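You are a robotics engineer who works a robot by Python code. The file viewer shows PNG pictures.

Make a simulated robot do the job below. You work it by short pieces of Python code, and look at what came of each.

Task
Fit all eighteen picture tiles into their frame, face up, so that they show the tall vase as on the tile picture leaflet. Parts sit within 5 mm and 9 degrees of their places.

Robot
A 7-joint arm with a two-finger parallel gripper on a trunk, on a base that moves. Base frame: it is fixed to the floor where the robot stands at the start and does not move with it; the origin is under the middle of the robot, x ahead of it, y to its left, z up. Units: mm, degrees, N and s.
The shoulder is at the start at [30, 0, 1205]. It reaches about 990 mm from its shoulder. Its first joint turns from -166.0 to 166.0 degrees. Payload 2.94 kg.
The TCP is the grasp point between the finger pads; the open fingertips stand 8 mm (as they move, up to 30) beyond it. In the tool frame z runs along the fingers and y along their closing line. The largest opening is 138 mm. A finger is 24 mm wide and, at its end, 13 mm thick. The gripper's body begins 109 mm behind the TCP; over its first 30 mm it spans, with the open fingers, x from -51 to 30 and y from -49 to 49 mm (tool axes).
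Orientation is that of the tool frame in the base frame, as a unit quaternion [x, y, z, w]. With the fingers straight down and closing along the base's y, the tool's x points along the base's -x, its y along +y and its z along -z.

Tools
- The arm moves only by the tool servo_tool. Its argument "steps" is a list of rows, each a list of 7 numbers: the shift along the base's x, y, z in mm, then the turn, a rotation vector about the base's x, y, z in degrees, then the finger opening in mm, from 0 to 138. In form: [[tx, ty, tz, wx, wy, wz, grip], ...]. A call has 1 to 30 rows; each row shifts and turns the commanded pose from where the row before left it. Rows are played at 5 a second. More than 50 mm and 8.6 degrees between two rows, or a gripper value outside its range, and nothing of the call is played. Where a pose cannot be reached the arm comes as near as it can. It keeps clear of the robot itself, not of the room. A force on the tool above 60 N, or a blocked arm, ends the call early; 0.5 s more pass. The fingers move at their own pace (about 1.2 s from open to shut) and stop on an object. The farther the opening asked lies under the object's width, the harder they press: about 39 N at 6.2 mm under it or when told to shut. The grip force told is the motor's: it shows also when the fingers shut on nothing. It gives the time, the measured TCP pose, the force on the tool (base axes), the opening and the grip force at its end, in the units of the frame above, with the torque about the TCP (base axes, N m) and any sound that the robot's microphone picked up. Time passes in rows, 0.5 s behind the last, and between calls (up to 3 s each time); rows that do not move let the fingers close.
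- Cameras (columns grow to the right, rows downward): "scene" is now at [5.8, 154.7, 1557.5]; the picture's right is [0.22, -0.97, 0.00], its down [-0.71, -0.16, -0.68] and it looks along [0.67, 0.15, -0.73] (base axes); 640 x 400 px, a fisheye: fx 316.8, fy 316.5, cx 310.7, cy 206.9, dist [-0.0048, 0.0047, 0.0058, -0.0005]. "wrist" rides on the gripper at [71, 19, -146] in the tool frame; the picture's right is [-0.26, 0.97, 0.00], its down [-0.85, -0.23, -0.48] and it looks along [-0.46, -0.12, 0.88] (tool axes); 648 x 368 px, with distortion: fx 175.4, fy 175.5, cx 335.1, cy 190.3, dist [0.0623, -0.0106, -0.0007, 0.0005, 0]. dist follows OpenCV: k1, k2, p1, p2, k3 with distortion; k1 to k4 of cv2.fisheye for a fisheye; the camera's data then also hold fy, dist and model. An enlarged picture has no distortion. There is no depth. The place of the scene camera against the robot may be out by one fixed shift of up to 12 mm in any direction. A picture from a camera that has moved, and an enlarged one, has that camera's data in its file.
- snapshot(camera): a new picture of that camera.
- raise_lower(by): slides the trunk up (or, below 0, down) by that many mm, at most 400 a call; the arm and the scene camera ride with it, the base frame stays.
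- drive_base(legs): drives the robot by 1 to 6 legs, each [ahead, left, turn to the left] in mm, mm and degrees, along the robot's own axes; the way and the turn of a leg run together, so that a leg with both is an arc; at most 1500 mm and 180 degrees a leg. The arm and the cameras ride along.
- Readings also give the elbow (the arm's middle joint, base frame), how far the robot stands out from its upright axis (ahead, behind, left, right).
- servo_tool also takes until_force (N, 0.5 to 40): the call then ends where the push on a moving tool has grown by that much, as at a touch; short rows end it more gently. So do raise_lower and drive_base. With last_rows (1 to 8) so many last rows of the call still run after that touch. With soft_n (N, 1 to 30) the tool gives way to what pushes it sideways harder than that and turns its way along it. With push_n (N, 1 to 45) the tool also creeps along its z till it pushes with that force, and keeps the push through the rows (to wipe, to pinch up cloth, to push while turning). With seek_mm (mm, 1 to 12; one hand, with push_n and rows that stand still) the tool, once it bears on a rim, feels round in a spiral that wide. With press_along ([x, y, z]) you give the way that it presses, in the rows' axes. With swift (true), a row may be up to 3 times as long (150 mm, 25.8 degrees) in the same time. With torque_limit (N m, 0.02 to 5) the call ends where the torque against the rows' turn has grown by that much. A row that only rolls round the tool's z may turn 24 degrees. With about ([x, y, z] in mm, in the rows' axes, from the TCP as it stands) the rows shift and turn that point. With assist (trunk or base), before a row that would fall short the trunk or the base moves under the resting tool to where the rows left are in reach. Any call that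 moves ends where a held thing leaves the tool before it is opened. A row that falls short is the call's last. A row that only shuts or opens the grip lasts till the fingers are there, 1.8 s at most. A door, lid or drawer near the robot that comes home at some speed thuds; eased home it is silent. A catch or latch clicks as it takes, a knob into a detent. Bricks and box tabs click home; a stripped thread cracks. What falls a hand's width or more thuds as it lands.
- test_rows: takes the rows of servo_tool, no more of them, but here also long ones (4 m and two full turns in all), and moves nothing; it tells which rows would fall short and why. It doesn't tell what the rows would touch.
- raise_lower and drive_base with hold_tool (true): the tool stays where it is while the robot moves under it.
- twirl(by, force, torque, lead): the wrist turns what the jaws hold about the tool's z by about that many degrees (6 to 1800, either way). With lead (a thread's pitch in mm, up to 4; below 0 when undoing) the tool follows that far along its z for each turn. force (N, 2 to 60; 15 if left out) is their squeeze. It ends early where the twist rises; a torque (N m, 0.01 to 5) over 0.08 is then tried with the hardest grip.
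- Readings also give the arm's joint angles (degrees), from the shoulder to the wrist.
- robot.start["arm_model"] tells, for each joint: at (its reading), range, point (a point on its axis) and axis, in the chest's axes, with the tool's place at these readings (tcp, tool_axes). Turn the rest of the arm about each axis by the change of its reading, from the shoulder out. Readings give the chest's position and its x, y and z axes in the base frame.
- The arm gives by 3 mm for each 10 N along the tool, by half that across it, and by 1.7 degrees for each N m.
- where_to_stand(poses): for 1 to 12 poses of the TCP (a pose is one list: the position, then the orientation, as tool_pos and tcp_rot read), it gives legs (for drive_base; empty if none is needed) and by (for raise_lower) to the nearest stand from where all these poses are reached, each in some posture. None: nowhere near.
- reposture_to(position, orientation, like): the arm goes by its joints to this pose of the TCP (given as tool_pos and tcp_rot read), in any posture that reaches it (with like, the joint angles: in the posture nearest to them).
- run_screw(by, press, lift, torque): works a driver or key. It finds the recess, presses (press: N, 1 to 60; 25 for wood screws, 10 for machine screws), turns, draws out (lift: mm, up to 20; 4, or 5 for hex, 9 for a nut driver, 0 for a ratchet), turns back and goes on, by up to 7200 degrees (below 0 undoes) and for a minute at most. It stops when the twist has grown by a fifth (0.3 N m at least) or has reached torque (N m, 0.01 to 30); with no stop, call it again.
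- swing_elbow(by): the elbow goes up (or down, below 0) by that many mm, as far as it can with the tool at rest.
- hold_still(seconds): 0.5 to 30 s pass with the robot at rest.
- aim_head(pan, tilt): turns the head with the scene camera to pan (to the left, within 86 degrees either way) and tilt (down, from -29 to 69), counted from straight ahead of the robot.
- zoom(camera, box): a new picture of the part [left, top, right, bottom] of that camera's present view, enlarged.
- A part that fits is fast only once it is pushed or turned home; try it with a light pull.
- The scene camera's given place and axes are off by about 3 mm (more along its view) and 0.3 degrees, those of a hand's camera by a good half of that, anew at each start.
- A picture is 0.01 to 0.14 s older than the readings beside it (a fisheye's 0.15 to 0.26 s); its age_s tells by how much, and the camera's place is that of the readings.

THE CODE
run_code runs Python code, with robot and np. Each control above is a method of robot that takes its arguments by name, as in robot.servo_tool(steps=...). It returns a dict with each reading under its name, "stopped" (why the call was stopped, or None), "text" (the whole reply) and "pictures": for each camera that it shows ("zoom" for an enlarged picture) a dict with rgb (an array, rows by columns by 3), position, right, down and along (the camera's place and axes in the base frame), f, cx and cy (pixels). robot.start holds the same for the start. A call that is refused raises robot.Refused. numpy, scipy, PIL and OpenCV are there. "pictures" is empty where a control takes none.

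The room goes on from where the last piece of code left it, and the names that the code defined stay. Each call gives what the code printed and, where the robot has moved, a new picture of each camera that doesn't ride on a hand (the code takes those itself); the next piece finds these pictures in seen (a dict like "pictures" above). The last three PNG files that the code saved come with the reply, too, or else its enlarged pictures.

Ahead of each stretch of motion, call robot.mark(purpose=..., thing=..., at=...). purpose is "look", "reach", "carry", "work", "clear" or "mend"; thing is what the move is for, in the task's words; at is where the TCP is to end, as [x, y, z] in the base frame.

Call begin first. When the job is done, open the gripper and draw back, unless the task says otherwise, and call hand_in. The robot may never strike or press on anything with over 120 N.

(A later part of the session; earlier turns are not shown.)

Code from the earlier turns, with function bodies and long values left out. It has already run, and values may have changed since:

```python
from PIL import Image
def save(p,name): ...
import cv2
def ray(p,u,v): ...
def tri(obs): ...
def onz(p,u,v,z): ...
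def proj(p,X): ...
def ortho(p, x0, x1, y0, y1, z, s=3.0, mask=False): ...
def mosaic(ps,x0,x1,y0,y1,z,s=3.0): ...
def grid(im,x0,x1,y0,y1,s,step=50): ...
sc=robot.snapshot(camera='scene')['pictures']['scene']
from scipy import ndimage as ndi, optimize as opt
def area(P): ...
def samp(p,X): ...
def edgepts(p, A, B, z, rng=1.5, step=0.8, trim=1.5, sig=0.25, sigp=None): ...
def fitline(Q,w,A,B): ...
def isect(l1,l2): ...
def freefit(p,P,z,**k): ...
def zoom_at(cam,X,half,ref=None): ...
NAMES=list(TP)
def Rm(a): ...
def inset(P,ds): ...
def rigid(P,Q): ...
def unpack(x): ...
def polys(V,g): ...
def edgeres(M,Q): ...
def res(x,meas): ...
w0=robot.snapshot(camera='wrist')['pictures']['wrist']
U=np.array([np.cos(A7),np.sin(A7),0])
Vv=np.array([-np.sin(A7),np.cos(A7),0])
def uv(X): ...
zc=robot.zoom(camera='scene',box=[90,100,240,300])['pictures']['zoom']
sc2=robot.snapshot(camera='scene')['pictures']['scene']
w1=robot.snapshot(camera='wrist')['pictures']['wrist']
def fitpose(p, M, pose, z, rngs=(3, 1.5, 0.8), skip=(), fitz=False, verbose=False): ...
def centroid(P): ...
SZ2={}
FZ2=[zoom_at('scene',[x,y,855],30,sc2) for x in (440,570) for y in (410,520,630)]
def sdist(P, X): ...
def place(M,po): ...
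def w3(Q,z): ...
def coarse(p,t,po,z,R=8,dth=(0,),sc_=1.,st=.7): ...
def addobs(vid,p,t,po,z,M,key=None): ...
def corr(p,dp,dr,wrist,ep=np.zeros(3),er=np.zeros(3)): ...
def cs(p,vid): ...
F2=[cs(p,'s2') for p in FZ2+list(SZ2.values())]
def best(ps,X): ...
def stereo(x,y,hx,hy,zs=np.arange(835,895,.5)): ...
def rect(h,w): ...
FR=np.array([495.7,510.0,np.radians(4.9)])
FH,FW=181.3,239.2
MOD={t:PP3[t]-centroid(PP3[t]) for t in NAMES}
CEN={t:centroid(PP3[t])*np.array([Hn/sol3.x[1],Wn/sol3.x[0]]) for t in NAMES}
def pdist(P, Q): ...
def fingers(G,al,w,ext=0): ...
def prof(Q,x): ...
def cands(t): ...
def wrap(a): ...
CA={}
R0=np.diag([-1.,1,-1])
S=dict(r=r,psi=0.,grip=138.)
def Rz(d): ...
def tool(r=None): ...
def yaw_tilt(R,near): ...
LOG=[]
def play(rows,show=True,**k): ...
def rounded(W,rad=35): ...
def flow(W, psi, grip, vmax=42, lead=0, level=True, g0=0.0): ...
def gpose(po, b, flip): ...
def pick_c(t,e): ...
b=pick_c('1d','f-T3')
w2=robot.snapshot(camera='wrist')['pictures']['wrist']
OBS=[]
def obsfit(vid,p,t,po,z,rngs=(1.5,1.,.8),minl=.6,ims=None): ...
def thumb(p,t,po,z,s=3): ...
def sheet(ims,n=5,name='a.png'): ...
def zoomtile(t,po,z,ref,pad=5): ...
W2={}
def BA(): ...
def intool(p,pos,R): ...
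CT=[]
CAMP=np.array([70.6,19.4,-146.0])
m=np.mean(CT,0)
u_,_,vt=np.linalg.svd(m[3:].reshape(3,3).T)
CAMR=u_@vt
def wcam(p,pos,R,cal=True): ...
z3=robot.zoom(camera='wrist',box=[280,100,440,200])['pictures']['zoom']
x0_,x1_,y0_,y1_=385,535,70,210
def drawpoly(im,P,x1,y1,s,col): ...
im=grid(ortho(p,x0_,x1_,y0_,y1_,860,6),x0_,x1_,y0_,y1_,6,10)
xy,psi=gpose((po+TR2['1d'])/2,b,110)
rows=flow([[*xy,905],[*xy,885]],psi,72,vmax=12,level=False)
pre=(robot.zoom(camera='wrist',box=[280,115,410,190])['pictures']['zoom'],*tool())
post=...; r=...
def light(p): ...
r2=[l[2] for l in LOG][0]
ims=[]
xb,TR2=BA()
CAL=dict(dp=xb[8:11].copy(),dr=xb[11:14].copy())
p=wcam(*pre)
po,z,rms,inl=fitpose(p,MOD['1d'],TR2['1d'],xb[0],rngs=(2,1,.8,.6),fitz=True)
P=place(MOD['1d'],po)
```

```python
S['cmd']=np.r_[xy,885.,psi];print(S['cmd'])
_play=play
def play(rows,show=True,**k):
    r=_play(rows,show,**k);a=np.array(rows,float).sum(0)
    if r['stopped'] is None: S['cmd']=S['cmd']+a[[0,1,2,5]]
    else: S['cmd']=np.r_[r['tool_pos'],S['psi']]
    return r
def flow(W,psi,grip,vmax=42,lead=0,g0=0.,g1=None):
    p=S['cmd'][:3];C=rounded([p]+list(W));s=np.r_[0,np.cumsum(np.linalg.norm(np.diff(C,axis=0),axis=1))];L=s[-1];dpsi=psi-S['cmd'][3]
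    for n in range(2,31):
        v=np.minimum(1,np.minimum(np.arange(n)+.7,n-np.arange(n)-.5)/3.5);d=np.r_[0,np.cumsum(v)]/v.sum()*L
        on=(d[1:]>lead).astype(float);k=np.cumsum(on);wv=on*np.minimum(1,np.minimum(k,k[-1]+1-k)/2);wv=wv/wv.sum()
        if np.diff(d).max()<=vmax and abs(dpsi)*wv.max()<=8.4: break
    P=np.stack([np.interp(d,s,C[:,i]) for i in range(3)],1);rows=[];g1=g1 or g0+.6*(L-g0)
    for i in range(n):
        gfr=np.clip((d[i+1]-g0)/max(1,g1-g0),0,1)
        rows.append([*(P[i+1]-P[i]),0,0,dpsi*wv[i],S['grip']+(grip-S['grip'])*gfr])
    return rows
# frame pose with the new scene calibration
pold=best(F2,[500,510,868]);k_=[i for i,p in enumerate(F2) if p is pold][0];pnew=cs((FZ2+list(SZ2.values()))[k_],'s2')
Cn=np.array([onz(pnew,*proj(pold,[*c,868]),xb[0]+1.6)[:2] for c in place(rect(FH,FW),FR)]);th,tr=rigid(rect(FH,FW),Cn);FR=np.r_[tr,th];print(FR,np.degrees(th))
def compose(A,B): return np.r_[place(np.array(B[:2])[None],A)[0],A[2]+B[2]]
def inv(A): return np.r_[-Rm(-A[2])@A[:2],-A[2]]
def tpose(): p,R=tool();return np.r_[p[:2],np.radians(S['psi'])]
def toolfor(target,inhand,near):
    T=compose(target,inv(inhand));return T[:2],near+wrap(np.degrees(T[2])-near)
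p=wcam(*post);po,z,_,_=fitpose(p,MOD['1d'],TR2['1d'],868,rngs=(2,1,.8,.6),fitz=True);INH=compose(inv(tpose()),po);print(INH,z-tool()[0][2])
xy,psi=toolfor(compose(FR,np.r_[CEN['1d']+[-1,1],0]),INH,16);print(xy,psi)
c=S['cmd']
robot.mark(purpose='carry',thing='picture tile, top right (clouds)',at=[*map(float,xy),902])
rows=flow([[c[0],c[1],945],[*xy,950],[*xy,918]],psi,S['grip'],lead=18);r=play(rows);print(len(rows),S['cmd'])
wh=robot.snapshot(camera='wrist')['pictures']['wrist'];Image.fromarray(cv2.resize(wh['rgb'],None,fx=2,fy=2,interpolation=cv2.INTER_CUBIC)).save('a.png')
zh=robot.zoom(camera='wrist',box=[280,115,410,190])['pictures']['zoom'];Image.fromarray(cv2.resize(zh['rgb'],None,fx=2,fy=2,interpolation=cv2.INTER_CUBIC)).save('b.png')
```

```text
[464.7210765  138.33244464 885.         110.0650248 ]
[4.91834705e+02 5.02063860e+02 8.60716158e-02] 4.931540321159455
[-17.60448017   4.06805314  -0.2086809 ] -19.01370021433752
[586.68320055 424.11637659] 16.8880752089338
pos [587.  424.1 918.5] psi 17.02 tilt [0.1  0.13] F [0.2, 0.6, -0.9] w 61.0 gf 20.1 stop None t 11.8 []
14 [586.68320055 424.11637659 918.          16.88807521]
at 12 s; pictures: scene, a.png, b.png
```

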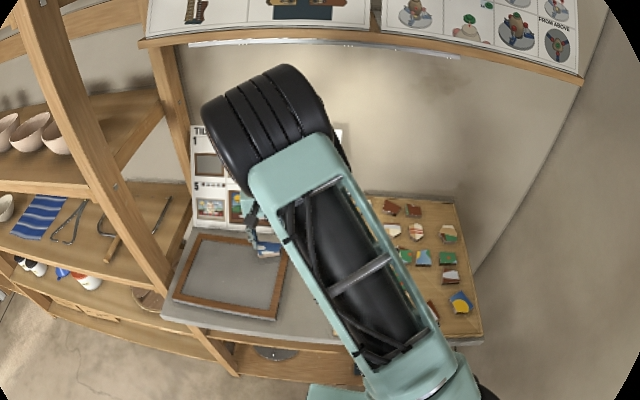

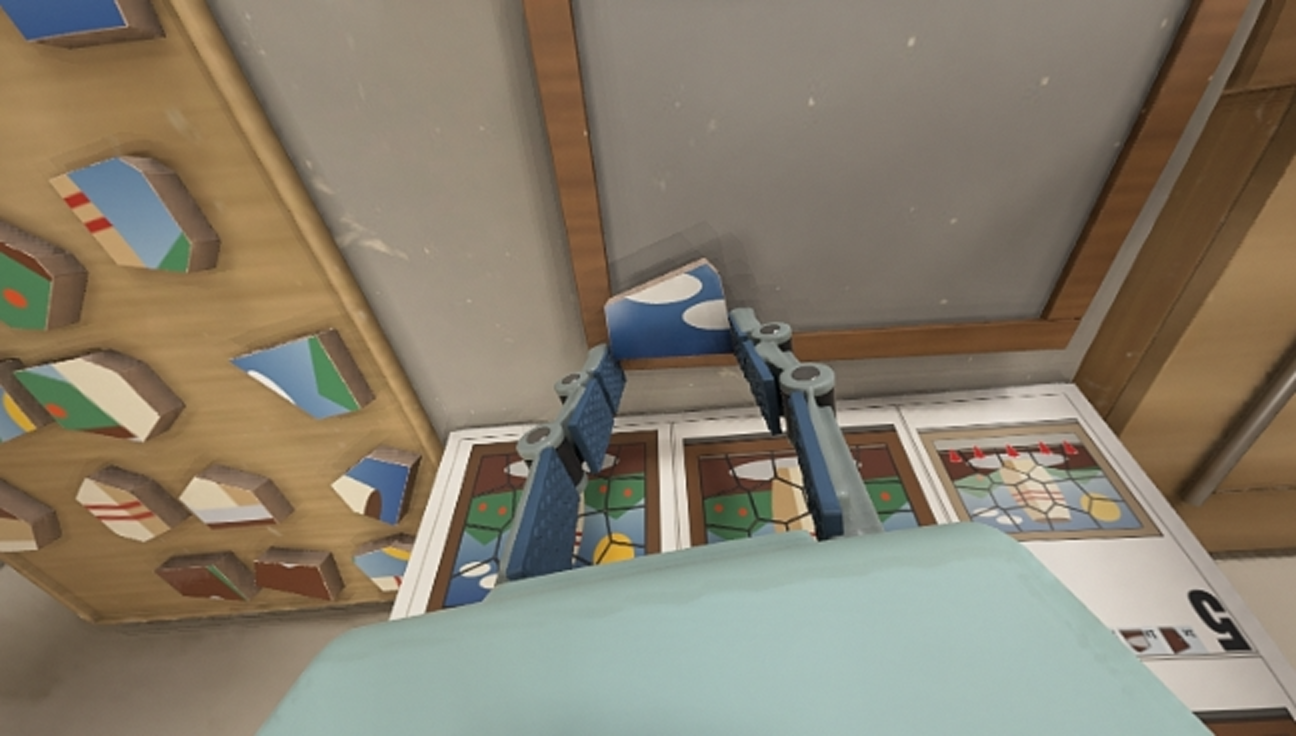

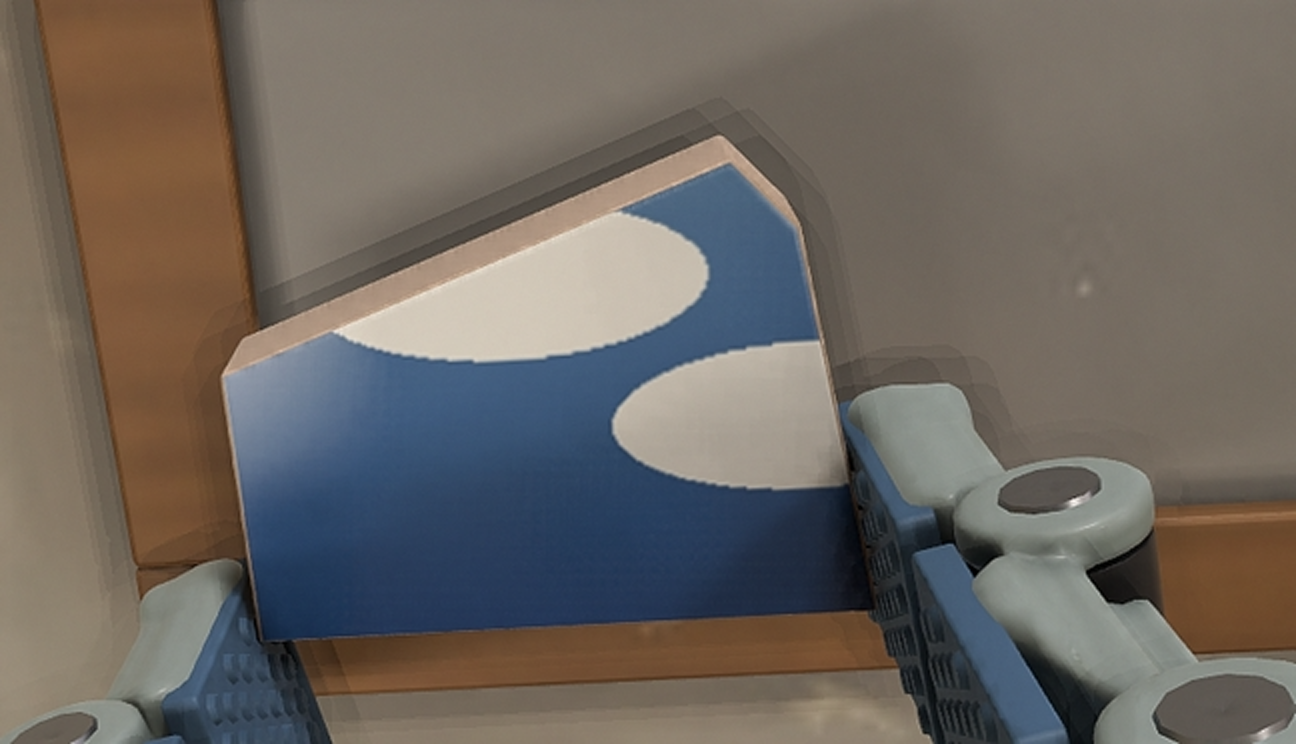

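```python
def stitch(X,f=900,bw=150,bh=84):
    # one sharp pinhole picture of the wrist camera that covers the points X
    pos,R=tool();base=wcam(wh,pos,R);D=(X-base['position']);ok=D@base['along']>20;px=proj(base,X[ok])
    px=px[(px[:,0]>20)&(px[:,0]<628)&(px[:,1]>0)&(px[:,1]<270)]
    lo=np.maximum(px.min(0)-8,0);hi=np.minimum(px.max(0)+8,[648,275]);nx=int(np.ceil((hi[0]-lo[0])/(bw-14)));ny=int(np.ceil((hi[1]-lo[1])/(bh-10)));zs=[]
    for i in range(nx):
        for j in range(ny):
            u=lo[0]+(hi[0]-lo[0])*(i+.5)/nx;v=lo[1]+(hi[1]-lo[1])*(j+.5)/ny
            if ((np.abs(px[:,0]-u)<bw/2)&(np.abs(px[:,1]-v)<bh/2)).any():
                zs.append(robot.zoom(camera='wrist',box=[float(max(0,u-bw/2)),float(max(0,v-bh/2)),float(min(648,u+bw/2)),float(min(368,v+bh/2))])['pictures']['zoom'])
    xa=min(-z['cx']/z['f'] for z in zs);xb_=max((648-z['cx'])/z['f'] for z in zs);ya=min(-z['cy']/z['f'] for z in zs);yb=max((372-z['cy'])/z['f'] for z in zs)
    Wc,Hc=int((xb_-xa)*f),int((yb-ya)*f);gx,gy=np.meshgrid(xa+np.arange(Wc,dtype=np.float32)/f,ya+np.arange(Hc,dtype=np.float32)/f)
    out=np.zeros((Hc,Wc,3),np.uint8);bm=np.zeros((Hc,Wc),np.float32)
    for z in zs:
        u=(gx*z['f']+z['cx']).astype(np.float32);v=(gy*z['f']+z['cy']).astype(np.float32);m=np.minimum(np.minimum(u,646-u),np.minimum(v,370-v))
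        k=m>bm;out[k]=cv2.remap(z['rgb'],u,v,cv2.INTER_CUBIC)[k];bm=np.maximum(bm,m)
    return wcam(dict(rgb=out,f=f,cx=-xa*f,cy=-ya*f),pos,R)
def framepts(z): 
    G=np.stack(np.meshgrid(np.linspace(-110,110,23),np.linspace(-140,140,29)),-1).reshape(-1,2);return w3(place(G,FR),z)
big=stitch(framepts(870));print(big['rgb'].shape)
Image.fromarray(grid(ortho(big,370,630,345,665,870,4),370,630,345,665,4,20)).save('a.png')
```

```text
(1002, 1957, 3)
at 12 s; pictures: a.png
```

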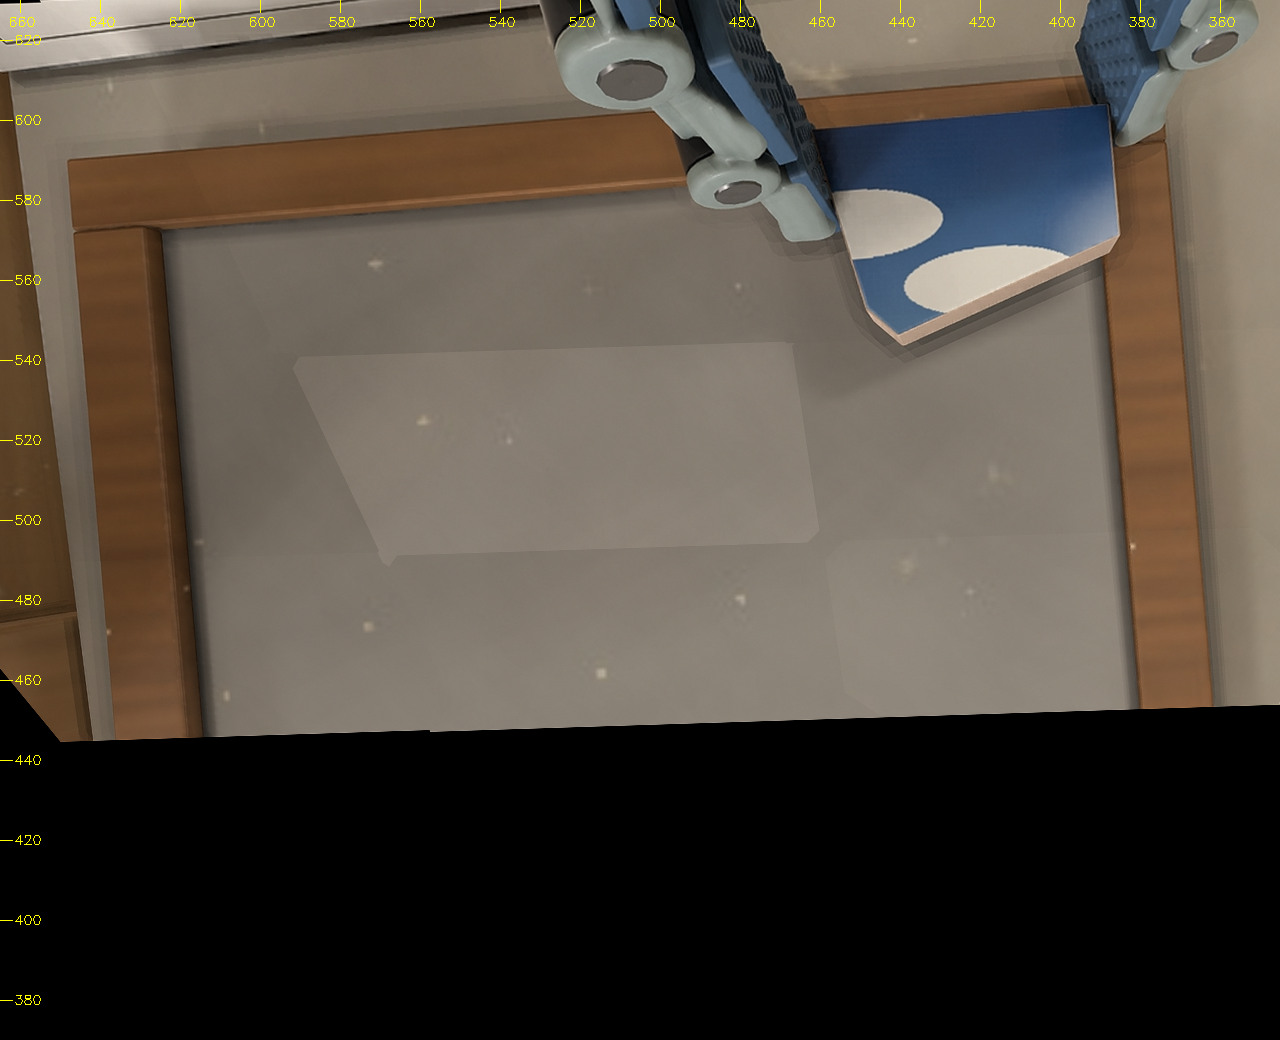

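```python
def hidden(p,X,held=None):
    # points hidden by fingers, gripper body or the held tile (generous)
    pos,R=tool();px=proj(p,X);w=S['r']['width']/2;m=np.zeros(len(X),bool)
    def hull(Pw):
        h=cv2.convexHull(proj(p,Pw).astype(np.float32))[:,0].astype(float);return sdist(h,px)<6
    for sg in(1,-1):
        B=np.array([[x,sg*y,z] for x in(-14,14) for y,z in((w-1,31),(w+16,31),(w-1,-30),(w+26,0),(w+26,-40),(min(w,15),-75),(50,-75))]);m|=hull(B@R.T+pos)
    m|=(px[:,1]-p['cy'])/p['f']>.38
    if held is not None: m|=hull(np.r_[w3(held[0],held[1]),w3(held[0],held[1]-12.5)])
    return m
FP=dict(W=FW,H=FH,rw=18.,rh=4.5)
def frame_edges(p,F,zr,rng,held=None,occ=()):
    C=np.array(p['position']);out=[]
    for kind,(h,w) in enumerate(((FP['H'],FP['W']),(FP['H']+2*FP['rw'],FP['W']+2*FP['rw']))):
        P=place(rect(h,w),F)
        for i in range(4):
            A,B=P[i],P[(i+1)%4];L=np.linalg.norm(B-A);t=(B-A)/L;n=np.array([t[1],-t[0]]);n*=np.sign(n@(A-F[:2]))*(1 if kind else -1)  # from wood to grey
            low=(C[:2]-A)@n>0;z=zr-(FP['rh'] if low else 0)
            ss=np.arange(5,L-5,2.);oo=np.arange(-rng-1.5,rng+1.51,.1);G=A+ss[:,None,None]*t+oo[None,:,None]*n
            c=samp(p,w3(G,z));ok=~np.isnan(c).any((1,2));c=np.nan_to_num(c);ok&=c.sum(2).min(1)>40
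            ch=ndi.gaussian_filter1d((c[...,0]-c[...,2])/(c.sum(2)+10),1.5,axis=1);a=ch[:,:8].mean(1);b_=ch[:,-8:].mean(1);ok&=(a>.17)&(b_<.13)&(b_>-.03)&(a-b_>.1)
            D=-ndi.gaussian_filter1d(c[...,0]-c[...,2],2.5,axis=1,order=1);D[:,:12]=0;D[:,-12:]=0;k=D.argmax(1);X=w3(G[np.arange(len(ss)),k],z)
            ok&=~hidden(p,X,held)
            for Pp,zz in occ:
                hh=cv2.convexHull(proj(p,np.r_[w3(Pp,zz),w3(Pp,zz-12)]).astype(np.float32))[:,0].astype(float);ok&=sdist(hh,proj(p,X))>8
            if ok.sum()>2: out.append((kind,i,low,X[ok]))
    return out
def fitframe(p,F,zr,held=None,occ=(),rngs=(6,2),free=False,verbose=True):
    C=np.array(p['position']);F=np.array(F,float)
    for rng in rngs:
        E=frame_edges(p,F,zr,rng,held,occ)
        def f(x,parts=False):
            r=[]
            for kind,i,low,X in E:
                rw=FP['rw']+x[6];P=place(rect(FP['H']+2*rw*kind+x[8],FP['W']+2*rw*kind),x[:3]);A,B=P[i],P[(i+1)%4];t=(B-A)/np.linalg.norm(B-A);n=np.array([t[1],-t[0]])
                z=x[3]-low*(FP['rh']+x[7])+(X[:,:2]-F[:2])@x[4:6]*np.pi/180;Q=C[:2]+(X[:,:2]-C[:2])*((z-C[2])/(X[:,2]-C[2]))[:,None];r.append((Q-A)@n)
            if parts: return r
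            return np.r_[np.concatenate(r),(x[3]-zr)*.1,x[4:6]*(.3 if free else 30),x[6:9]*(.1 if free else 30)]
        s=opt.least_squares(f,np.r_[F,zr,0,0,0,0,0],loss='soft_l1',f_scale=.2,x_scale=[1,1,.01,1,.3,.3,1,1,1]);F=s.x[:3];zr=s.x[3]
    if verbose: print('frame',F[:2].round(2),np.degrees(F[2]).round(2),'z %.2f'%zr,s.x[4:].round(2),[(e[0],e[1],int(e[2]),len(r),round(float(np.median(r)),2),round(float(r.std()),2)) for e,r in zip(E,f(s.x,True))])
    return F,zr
ph=wcam(zh,*tool());hp,hz,rms,inl=fitpose(ph,MOD['1d'],compose(tpose(),INH),tool()[0][2]-19,rngs=(1.5,.8,.6),fitz=True);print(hp,hz,rms,inl,compose(inv(tpose()),hp),hz-tool()[0][2])
held=(place(MOD['1d'],hp),hz)
F,zr=fitframe(big,FR,870,held);F_,zr_=fitframe(big,F,zr,held,free=True,rngs=(2,))
```

```text
[5.69152447e+02 4.23057067e+02 8.60350163e-02] 898.9045549437586 0.18826171754251048 0.8116591928251121 [-17.37101157   4.22738822  -0.21105263] -19.595445056241374
frame [493.53 502.61] 4.77 z 870.00 [-0.   -0.   -0.43 -0.08 -0.  ] [(0, 0, 1, 59, 0.01, 0.02), (0, 1, 1, 57, -0.06, 0.08), (0, 3, 1, 62, -0.1, 0.05), (1, 0, 0, 88, 0.01, 0.05), (1, 1, 0, 70, -0.0, 0.04), (1, 3, 0, 70, 0.09, 0.07)]
frame [493.51 502.63] 4.77 z 869.92 [ 0.01 -0.01 -0.39 -0.26  0.  ] [(0, 0, 1, 59, 0.06, 0.04), (0, 1, 1, 57, 0.01, 0.07), (0, 3, 1, 62, -0.02, 0.05), (1, 0, 0, 88, -0.04, 0.04), (1, 1, 0, 70, 0.07, 0.05), (1, 3, 0, 70, 0.0, 0.08)]
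at 12 s; pictures: none, as the robot has not moved
```

```python
FP.update(rw=17.6,rh=4.25);FR=F.copy();ZT=868.3;ZRIM=870.0;TH=12.
def toz(p,po,z,zk):
    C=np.array(p['position']);return np.r_[C[:2]+(po[:2]-C[:2])*(zk-C[2])/(z-C[2]),po[2]]
hp2=toz(ph,hp,hz,tool()[0][2]-18.6);INH=compose(inv(tpose()),hp2)
def cmdfor(target,inh):
    xy,psi=toolfor(target,inh,S['psi']);return S['cmd'][:2]+xy-tool()[0][:2],S['cmd'][3]+psi-S['psi']
tgt=np.r_[CEN['1d']+[0,-.1],0];xy,psi=cmdfor(compose(FR,tgt),INH);print(xy,psi,S['cmd'])
robot.mark(purpose='carry',thing='picture tile, top right (clouds)',at=[*map(float,xy),902])
r=play(flow([[*xy,910],[*xy,902.0]],psi,S['grip'],vmax=4),until_force=3)
low=stitch(framepts(870));lowtool=tpose()
hp,hz,rms,inl=fitpose(low,MOD['1d'],compose(tpose(),INH),tool()[0][2]-19,rngs=(1.5,.8,.6),fitz=True);hp2=toz(low,hp,hz,tool()[0][2]-18.6)
F,zr=fitframe(low,FR,870,(place(MOD['1d'],hp),hz),rngs=(2,));e=compose(inv(F),hp2)-tgt;print('held vs target',e[:2].round(2),np.degrees(e[2]).round(2),hz-tool()[0][2],rms,inl)
```

```text
[589.08242221 423.22926231] 16.725237011918068 [586.68320055 424.11637659 918.          16.88807521]
pos [590.1 423.6 902.4] psi 16.91 tilt [0.08 0.24] F [-0.1, 0.4, 0.6] w 61.0 gf 20.2 stop None t 13.5 []
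frame [493.14 503.7 ] 4.72 z 870.77 [-0.  0.  0.  0.  0.] [(0, 0, 1, 61, 0.02, 0.03), (0, 1, 1, 53, -0.01, 0.08), (0, 3, 1, 58, 0.02, 0.05), (1, 0, 0, 87, -0.0, 0.05), (1, 1, 0, 64, 0.02, 0.04), (1, 3, 0, 59, -0.02, 0.09)]
held vs target [ 1.15 -0.85] 0.17 -19.15174909805046 0.14101332461369984 0.874439461883408
at 14 s; pictures: scene, 139_zoom.png, 140_zoom.png, 141_zoom.png
```

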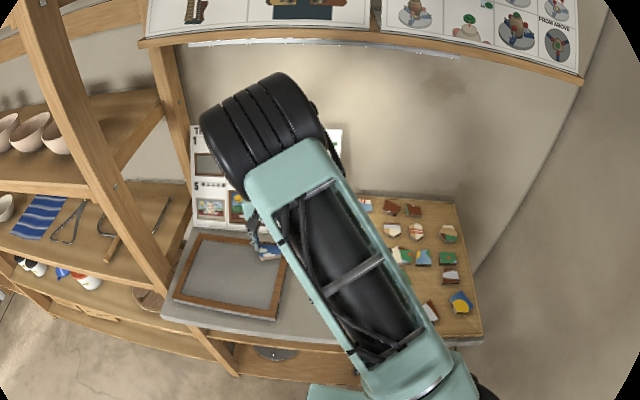

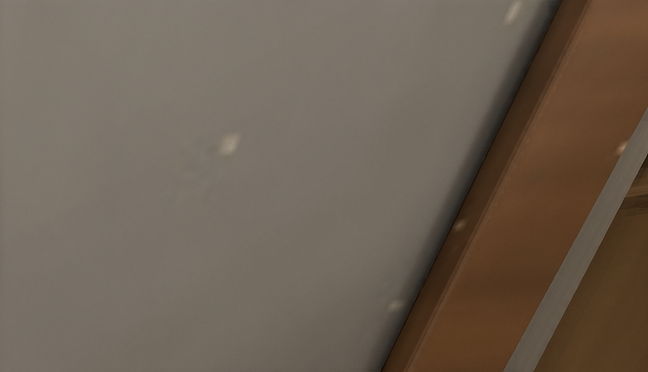

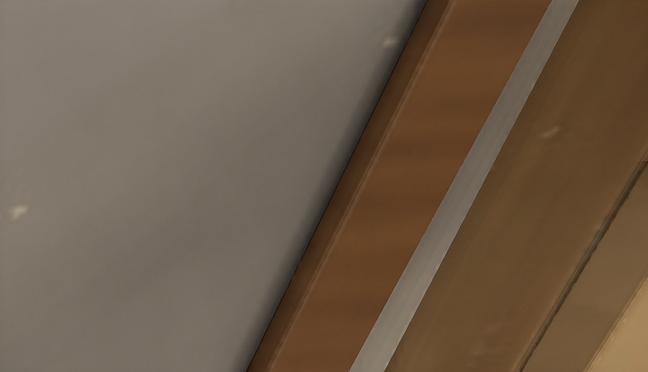

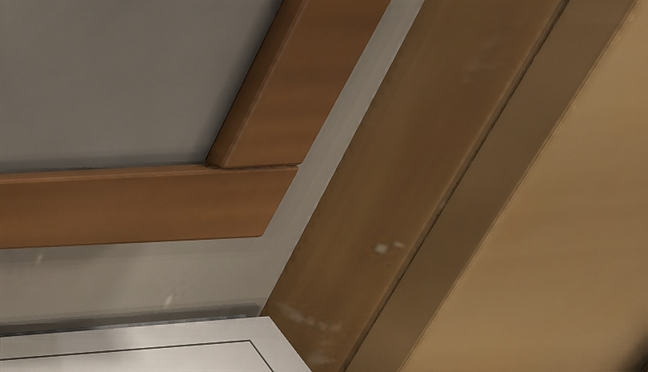

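```python
def still(s=.5):
    r=robot.hold_still(seconds=s);S['r']=r;p,R=tool();S['psi'],tl=yaw_tilt(R,S['psi']);print('still',p,'psi %.2f'%S['psi'],tl[:2].round(2),r['ft_force'],r['chest position'],r['chest axes'],r['joint angles'],r['clock']);return r
print([(l[2]['tool_pos'],l[2]['chest position'],l[2]['chest axes'][2],l[2]['joint angles']) for l in LOG[-2:]])
still()
for i in range(2):
    low=stitch(framepts(870))
    hp,hz,rms,inl=fitpose(low,MOD['1d'],compose(tpose(),INH),tool()[0][2]-19,rngs=(1.5,.8,.6),fitz=True);hp2=toz(low,hp,hz,tool()[0][2]-18.6)
    F,zr=fitframe(low,FR,870,(place(MOD['1d'],hp),hz),rngs=(2,));e=compose(inv(F),hp2)-tgt;print('held vs target',e[:2].round(2),np.degrees(e[2]).round(2),hz-tool()[0][2],rms,inl)
    F_,zr_=fitframe(low,F,zr,(place(MOD['1d'],hp),hz),rngs=(2,),free=True)
Image.fromarray(grid(ortho(low,520,620,360,480,870,8),520,620,360,480,8,10)).save('a.png')
```

```text
[([587.0, 424.1, 918.5], [129.6, 69.1, 1204.9], [0.0, 0.0, 1.0], [-53.7, 49.7, -20.5, 88.8, 22.2, 45.7, 6.9]), ([590.1, 423.6, 902.4], [129.6, 69.2, 1204.7], [0.0001, 0.0001, 1.0], [-53.8, 51.9, -21.2, 88.0, 24.1, 44.7, 5.5])]
still [590.1 423.8 902.7] psi 16.91 [0.08 0.24] [-0.3, 0.9, -0.3] [129.6, 69.1, 1204.7] [[1.0, -0.0017, 0.0], [0.0017, 1.0, 0.0], [0.0, 0.0, 1.0]] [-53.8, 51.9, -21.2, 88.1, 24.1, 44.7, 5.5] 14.0
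frame [493.03 503.62] 4.71 z 870.79 [-0.01 -0.    0.    0.   -0.  ] [(0, 0, 1, 61, 0.02, 0.03), (0, 1, 1, 53, -0.01, 0.09), (0, 3, 1, 58, -0.0, 0.05), (1, 0, 0, 87, -0.01, 0.04), (1, 1, 0, 65, 0.01, 0.05), (1, 3, 0, 59, 0.0, 0.09)]
held vs target [ 1.3  -0.55] 0.18 -19.057172986005412 0.12356533579082872 0.905829596412556
frame [493.12 503.6 ] 4.73 z 870.75 [-0.09  0.03  0.03  0.   -0.  ] [(0, 0, 1, 61, 0.0, 0.04), (0, 1, 1, 53, 0.0, 0.1), (0, 3, 1, 58, 0.0, 0.05), (1, 0, 0, 89, -0.0, 0.04), (1, 1, 0, 65, 0.02, 0.04), (1, 3, 0, 57, 0.01, 0.06)]
frame [493.04 503.62] 4.7 z 870.78 [-0. -0.  0.  0. -0.] [(0, 0, 1, 61, 0.02, 0.03), (0, 1, 1, 53, -0.0, 0.09), (0, 3, 1, 58, -0.01, 0.05), (1, 0, 0, 87, -0.01, 0.05), (1, 1, 0, 65, 0.0, 0.05), (1, 3, 0, 59, 0.0, 0.09)]
held vs target [ 1.29 -0.55] 0.17 -19.06053082132769 0.12192141851176899 0.9103139013452914
frame [493.11 503.6 ] 4.73 z 870.74 [-0.09  0.03  0.04 -0.02  0.  ] [(0, 0, 1, 61, -0.0, 0.05), (0, 1, 1, 53, -0.01, 0.1), (0, 3, 1, 58, -0.0, 0.04), (1, 0, 0, 89, -0.01, 0.04), (1, 1, 0, 65, 0.02, 0.04), (1, 3, 0, 57, 0.01, 0.07)]
at 14 s; pictures: scene, a.png
```

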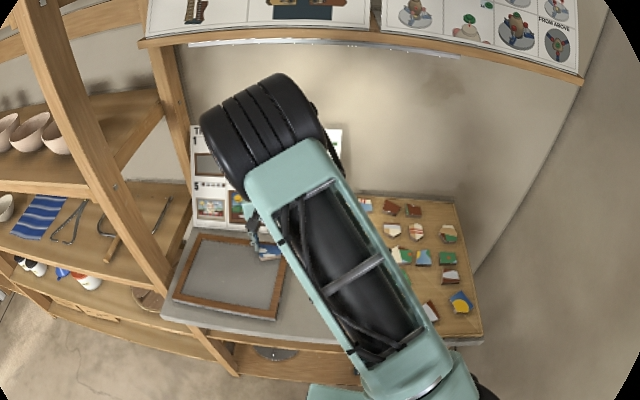

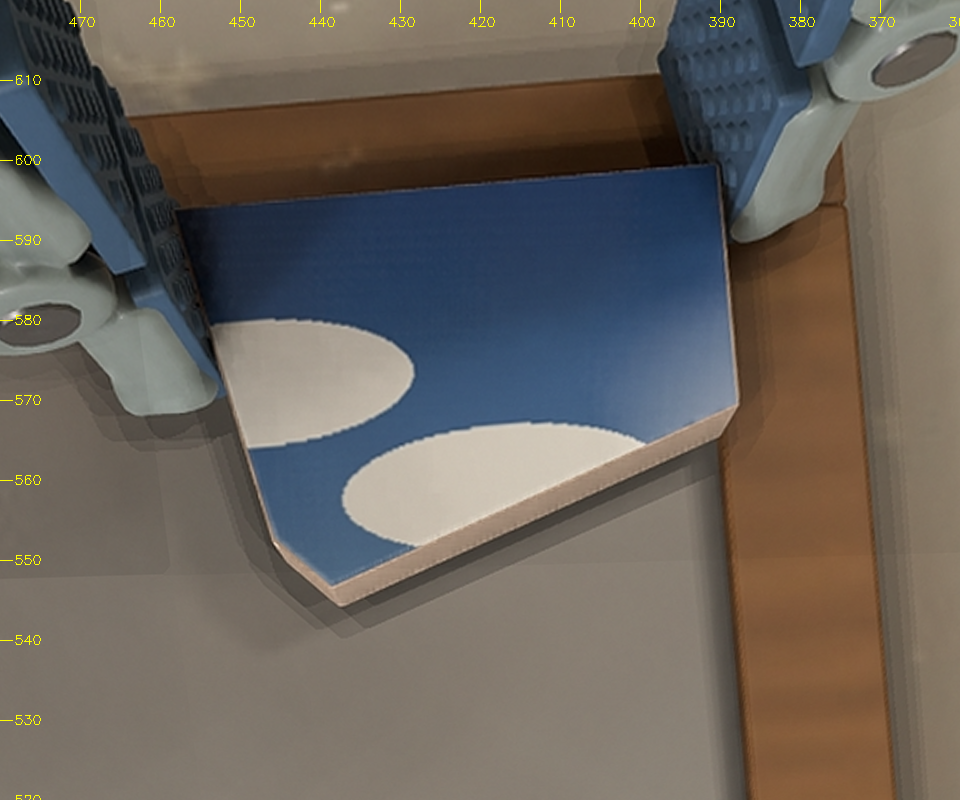

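```python
INH=compose(inv(tpose()),hp2);xy,psi=cmdfor(compose(F,tgt),INH);d=np.r_[xy,902.,psi]-S['cmd'];print(d)
r=play([[d[0],d[1],0,0,0,d[3],S['grip']]])
def check(t,hrel):
    low=stitch(framepts(870))
    hp,hz,rms,inl=fitpose(low,MOD[t],compose(tpose(),INH),tool()[0][2]+hrel,rngs=(1.5,.8,.6),fitz=True);hp2=toz(low,hp,hz,tool()[0][2]+hrel)
    F,zr=fitframe(low,FR,870,(place(MOD[t],hp),hz),rngs=(2,));e=compose(inv(F),hp2)-tgt;print('held vs target',e[:2].round(2),np.degrees(e[2]).round(2),hz-tool()[0][2],rms,inl);return low,F,zr,hp2
low,F,zr,hp2=check('1d',-18.6);low,F,zr,hp2=check('1d',-18.6)
Image.fromarray(ortho(low,520,620,360,480,870,4)).save('a.png')
```

```text
[-1.32902603  0.38992234  0.         -0.17438802]
pos [587.7 424.  903.3] psi 16.55 tilt [0.08 0.24] F [0.3, -0.5, -0.6] w 61.0 gf 20.8 stop None t 14.5 []
frame [491.66 502.52] 4.86 z 871.27 [-0.02 -0.    0.    0.    0.  ] [(0, 0, 1, 60, 0.03, 0.04), (0, 1, 1, 54, 0.03, 0.09), (0, 3, 1, 59, 0.01, 0.08), (1, 0, 0, 87, -0.02, 0.05), (1, 1, 0, 66, -0.0, 0.06), (1, 3, 0, 61, -0.0, 0.14)]
held vs target [0.14 0.77] -0.26 -19.215458874618548 0.15500874851554194 0.820627802690583
frame [491.66 502.52] 4.86 z 871.28 [-0.02 -0.    0.   -0.   -0.  ] [(0, 0, 1, 60, 0.03, 0.04), (0, 1, 1, 54, 0.01, 0.09), (0, 3, 1, 59, -0.01, 0.08), (1, 0, 0, 87, -0.02, 0.05), (1, 1, 0, 66, 0.0, 0.06), (1, 3, 0, 61, 0.0, 0.13)]
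held vs target [0.14 0.76] -0.27 -19.186029980631588 0.15265576277194928 0.8161434977578476
at 15 s; pictures: scene, a.png
```

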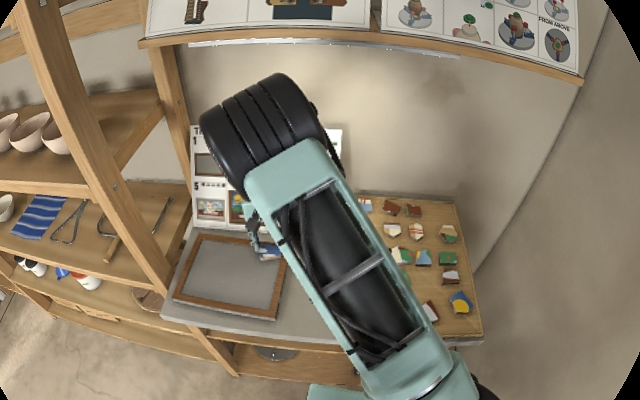

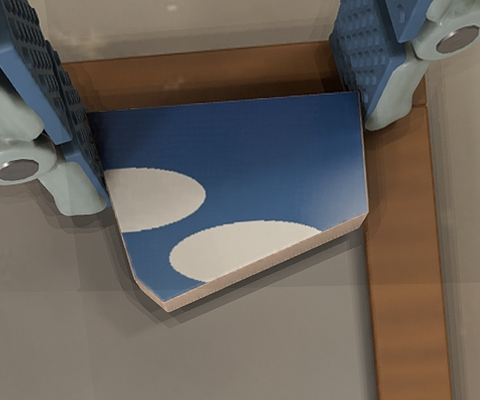

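```python
robot.mark(purpose='clear',thing='picture tile, top right (clouds)',at=[588,424,903])
r=play([[0,0,0,0,0,0,68]])
low=stitch(framepts(870));low=stitch(framepts(870))
F,zr=fitframe(low,F,zr,(place(MOD['1d'],compose(F,tgt)),zr+8),rngs=(2,))
hp,hz,rms,inl=fitpose(low,MOD['1d'],compose(F,tgt),zr+7.75,rngs=(2,1.5,.8,.6),fitz=True);hp2=toz(low,hp,hz,zr+7.75)
e=compose(inv(F),hp2)-tgt;print(e[:2].round(2),np.degrees(e[2]).round(2),hz-zr,rms,inl)
im=ortho(low,520,620,360,480,zr+7.75,8);drawpoly(im,place(MOD['1d'],hp2),620,480,8,(255,0,255));Image.fromarray(im).save('a.png')
```

```text
pos [587.9 423.9 903.2] psi 16.55 tilt [0.08 0.24] F [-0.2, -0.3, 0.2] w 68.5 gf 0.0 stop None t 15.1 []
frame [491.76 502.57] 4.84 z 871.44 [-0.01 -0.   -0.   -0.    0.  ] [(0, 0, 1, 57, 0.01, 0.04), (0, 1, 1, 53, -0.01, 0.09), (0, 3, 1, 57, -0.0, 0.08), (1, 0, 0, 88, -0.01, 0.05), (1, 1, 0, 64, 0.01, 0.05), (1, 3, 0, 57, 0.01, 0.13)]
[0.52 0.5 ] 0.93 7.5742035522875995 0.11105121527015542 0.8161434977578476
at 15 s; pictures: scene, a.png
```

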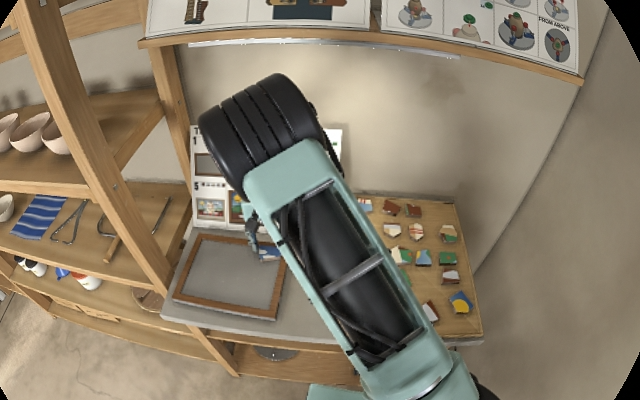

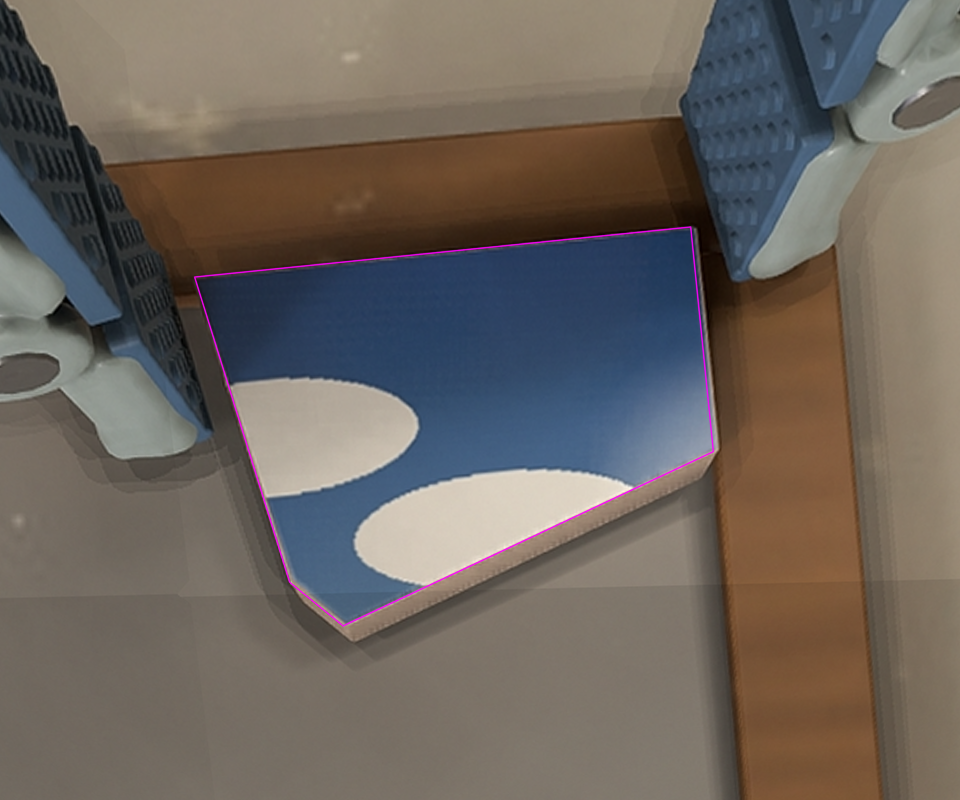

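```python
PL={'1d':compose(inv(F),hp2)}
TRAY={t:TR2[t].copy() for t in NAMES}
s1=cs(sc,'s1');s2=cs(sc2,'s2');whc=wcam(wh,*tool(LOG[3][2]))
print(uv(onz(whc,449/2,432/2,848)),uv(onz(whc,1071/2,384/2,848)))
pa=cs(robot.zoom(camera='scene',box=[60,110,200,330])['pictures']['zoom'],'s2');save(pa,'a.png')
pb=cs(zc,'s1')
print('leaflet top left',uv(tri([(s1,192.5,102),(s2,190.5,126)])[0]),'top right',uv(tri([(s1,325.5,103),(s2,341,127.5)])[0]))
print('upper shelf', uv(tri([(s1,151,25),(s2,138.5,40)])[0]),uv(tri([(s1,536,50),(s2,582,79)])[0]))
```

```text
[705. 174. 848.] [706. 608. 848.]
leaflet top left [ 825.  588. 1130.] top right [ 897.  184. 1093.]
upper shelf [ 738.  616. 1411.] [ 718. -324. 1412.]
at 15 s; pictures: a.png
```

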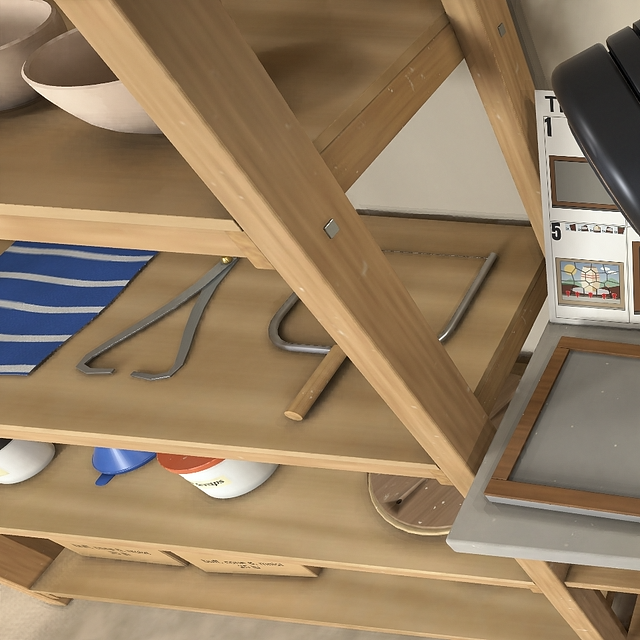

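```python
X,e=tri([(pb,233,164),(pa,332,229)]);print('bolt',X,uv(X),e)
print('post front-right edge',[uv(onz(pa,u,v,z)) for u,v,z in((470,477,800),(470,477,845))])
# gripper model points (tool frame)
def grip_pts(w):
    pts=[[x,sg*y,z] for sg in(1,-1) for x in(-14,14) for y,z in((w/2+13,30),(w/2+26,0),(w/2+28,-35),(50,-80))]
    pts+=[[x,y,z] for x in(-55,-10,34) for y in(-53,0,53) for z in(-105,-140,-175,-205)]
    pts+=[[71+dx,19+dy,-146+dz] for dx in(-25,28) for dy in(-28,28) for dz in(12,-45)]
    pts+=[[60*np.cos(a),60*np.sin(a),z] for a in np.arange(0,6.28,.5) for z in(-230,-280,-320)]
    return np.array(pts,float)
def boxd(Q,lo,hi): return np.linalg.norm(np.maximum(0,np.maximum(np.array(lo)-Q,Q-np.array(hi))),axis=1)
PV=uv(X)
def clear(c,w):
    Pw=grip_pts(w)@(Rz(c[3])@R0).T+c[:3];Q=np.c_[Pw@U,Pw@Vv,Pw[:,2]]
    a=np.radians(30);L=np.c_[(Q[:,0]-703)*np.cos(a)-(Q[:,2]-846)*np.sin(a),Q[:,1],(Q[:,0]-703)*np.sin(a)+(Q[:,2]-846)*np.cos(a)]
    return dict(leaflet=boxd(L,[-3,174,0],[80,610,320]).min(),post=boxd(Q,[PV[0]-45,PV[1]-5,0],[PV[0]+45,PV[1]+60,2000]).min(),side=boxd(Q,[PV[0],PV[1]-5,0],[1000,1500,2000]).min(),wall=955-Q[:,0].max())
def pathclear(rows):
    c=S['cmd'].copy();m={}
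    for w in rows:
        for k in(.5,.5):
            c=c+k*np.array([w[0],w[1],w[2],w[5]])
            for n,v in clear(c,w[6]).items(): m[n]=min(m.get(n,999),round(float(v)))
    return m
PLAN={'1c':('T2-T3',97),'1b':('T1-T2',-25),'1a':('a-b',-86),'2e':('R1-R2',-72),'2d':('e-f',-75),'2c':('d-e',-122),'2b':('c-l',96),'2a':('b-m',111),'3d':('h-R2',30),'3c':('j-i',-7),'3b':('m-l',-77),'3a':('L2-m',-81),'4e':('R3-BR',66),'4d':('B4-B3',30),'4c':('B3-B2',-82),'4b':('B1-n',-4),'4a':('n-B1',81)}
def turn(t,psi):
    d=wrap(np.degrees(FR[2]-TRAY[t][2]))
    return min((d,d+360,d-360),key=lambda x:abs(x)+1000*(not -105<psi+x<200))
for t,(e,fl) in PLAN.items():
    b=pick_c(t,e);xy,psi=gpose(TRAY[t],b,fl);p2=psi+turn(t,psi);xy2,_=gpose(compose(FR,np.r_[CEN[t],0]),b,p2)
    print(t,round(psi),round(p2),{k:round(v) for k,v in clear(np.r_[xy,894,psi],b['w']+11).items() if v<70},{k:round(v) for k,v in clear(np.r_[xy2,904,p2],b['w']+8).items() if v<70})
```

```text
bolt [ 436.6  679.6 1188. ] [ 518.  620. 1188.] [0.2, 0.2]
post front-right edge [array([497., 642., 800.]), array([477., 615., 845.])]
1c 97 95 {} {'leaflet': 50}
1b -25 -85 {'leaflet': 6} {'leaflet': 48, 'side': 69}
1a -86 -30 {} {'leaflet': 45, 'post': 10, 'side': 0}
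2e -72 5 {'leaflet': 32} {}
2d -75 102 {} {}
2c -122 55 {} {}
2b 96 3 {'leaflet': 19} {}
2a 111 19 {} {'post': 27, 'side': 23}
3d 30 83 {} {}
3c -7 83 {} {}
3b -77 102 {} {}
3a -81 97 {} {'post': 15, 'side': 15}
4e 66 5 {'wall': 55} {}
4d 30 -85 {} {}
4c -82 95 {'leaflet': 69} {}
4b -4 -12 {} {'post': 63, 'side': 69}
4a 81 -12 {'wall': 70} {'post': 17, 'side': 21}
at 15 s; pictures: none, as the robot has not moved
```

```python
q=wcam(zh,np.zeros(3),np.eye(3))
for n,(u,v) in dict(tipback=(970,392),disc1=(1050,488),disc1out=(1153,500),disc2=(1222,705),disc2in=(1098,725)).items():
    o,d=ray(q,u/2,v/2);print(n,(o+d*(13-o[0])/d[0]).round(1))
q=wcam(wh,np.zeros(3),np.eye(3))
for n,(u,v) in dict(d2outR=(836,380),d2outL=(517,442),linkR=(884,530),linkL=(497,590)).items():
    o,d=ray(q,u/2,v/2);print(n,(o+d*(13-o[0])/d[0]).round(1))
print('leaflet edge from other views',uv(onz(wcam(w2,*tool(r2)),398/2,449/2,848)),uv(onz(s2,334,237.5,848)))
for t in('1b','1a','2b','3a','2a','4a'):
  for b in CA[t]:
    for fl in(-90,90):
        xy,psi=gpose(TRAY[t],b,fl);p2=psi+turn(t,psi);xy2,_=gpose(compose(FR,np.r_[CEN[t],0]),b,p2)
        print(t,b['e'],'q%.0f'%b['q'],round(psi),round(p2),{k:round(v) for k,v in clear(np.r_[xy,894,psi],b['w']+11).items() if v<40},{k:round(v) for k,v in clear(np.r_[xy2,904,p2],b['w']+8).items() if v<40})
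```

```text
tipback [13.  43.7 19. ]
disc1 [13.  44.6 -8.2]
disc1out [ 13.   50.9 -15.3]
disc2 [ 13.   45.5 -47.8]
disc2in [ 13.   38.  -46.7]
d2outR [ 13.   51.4 -55.8]
d2outL [ 13.  -51.8 -49.9]
linkR [  13.    39.7 -103.9]
linkL [  13.   -33.7 -102.4]
leaflet edge from other views [705. 184. 848.] [709. 182. 848.]
1b T1-T2 q5 -25 -85 {'leaflet': 6} {}
1b T1-T2 q5 155 95 {'leaflet': 6} {}
1b T2-d q4 -123 177 {'leaflet': 0} {}
1b T2-d q4 57 -3 {'leaflet': 2} {}
1b a-T1 q4 -108 192 {'leaflet': 0} {}
1b a-T1 q4 72 12 {'leaflet': 6} {}
1a a-b q6 -86 -30 {} {'post': 10, 'side': 0}
1a a-b q6 94 150 {} {'side': 11}
1a TL-T1 q4 -141 -85 {} {'side': 8}
1a TL-T1 q4 39 95 {} {}
1a L1-TL q6 -51 5 {} {'side': 31}
1a L1-TL q6 129 185 {} {'post': 39, 'side': 31}
1a T1-a q2 -44 12 {} {'side': 29}
1a T1-a q2 136 192 {} {'side': 29}
1a b-L1 q-1 -152 -96 {} {'post': 38, 'side': 0}
1a b-L1 q-1 28 84 {} {'post': 26, 'side': 13}
2b b-a q6 -118 150 {'leaflet': 0, 'wall': 34} {}
2b b-a q6 62 -30 {'leaflet': 1} {'post': 40, 'side': 40}
2b a-c q6 -19 -112 {'leaflet': 18} {}
2b a-c q6 161 68 {'leaflet': 8} {}
2b l-m q6 -165 102 {'leaflet': 9} {}
2b l-m q6 15 -78 {'leaflet': 9} {'post': 25, 'side': 20}
2b m-b q5 -68 199 {'leaflet': 0} {}
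2b m-b q5 112 19 {'leaflet': 0} {}
2b c-l q5 -84 183 {'leaflet': 0} {}
2b c-l q5 96 3 {'leaflet': 19} {}
3a m-n q4 -177 0 {} {'post': 25, 'side': 25}
3a m-n q4 3 180 {} {'post': 25, 'side': 25}
3a L2-m q4 -81 97 {} {'post': 15, 'side': 15}
3a L2-m q4 99 -83 {} {'post': 0, 'side': 0}
3a n-L3 q3 -85 93 {} {'post': 13, 'side': 13}
3a n-L3 q3 95 -87 {} {'post': 0, 'side': 0}
3a L3-L2 q3 -172 5 {} {'post': 24, 'side': 24}
3a L3-L2 q3 8 185 {} {'post': 25, 'side': 25}
2a b-m q4 -69 199 {} {'post': 26, 'side': 26}
2a b-m q4 111 19 {} {'post': 27, 'side': 23}
2a L2-L1 q-1 -82 185 {} {'post': 27, 'side': 27}
2a L2-L1 q-1 98 5 {} {'post': 26, 'side': 26}
2a L1-b q3 -4 -96 {} {'post': 15, 'side': 0}
2a L1-b q3 176 84 {} {'post': 5, 'side': 5}
2a m-L2 q-3 -171 97 {} {}
2a m-L2 q-3 9 -83 {} {'post': 4, 'side': 2}
4a B1-BL q5 -172 95 {'wall': 37} {'post': 18, 'side': 23}
4a B1-BL q5 8 -85 {} {'post': 0, 'side': 0}
4a L3-n q5 -175 93 {'wall': 31} {'post': 24, 'side': 30}
4a L3-n q5 5 -87 {} {'post': 0, 'side': 0}
4a n-B1 q3 -99 168 {} {'post': 11, 'side': 20}
4a n-B1 q3 81 -12 {} {'post': 17, 'side': 21}
4a BL-L3 q-2 -82 185 {} {'post': 23, 'side': 25}
4a BL-L3 q-2 98 5 {} {'post': 22, 'side': 24}
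at 15 s; pictures: none, as the robot has not moved
```

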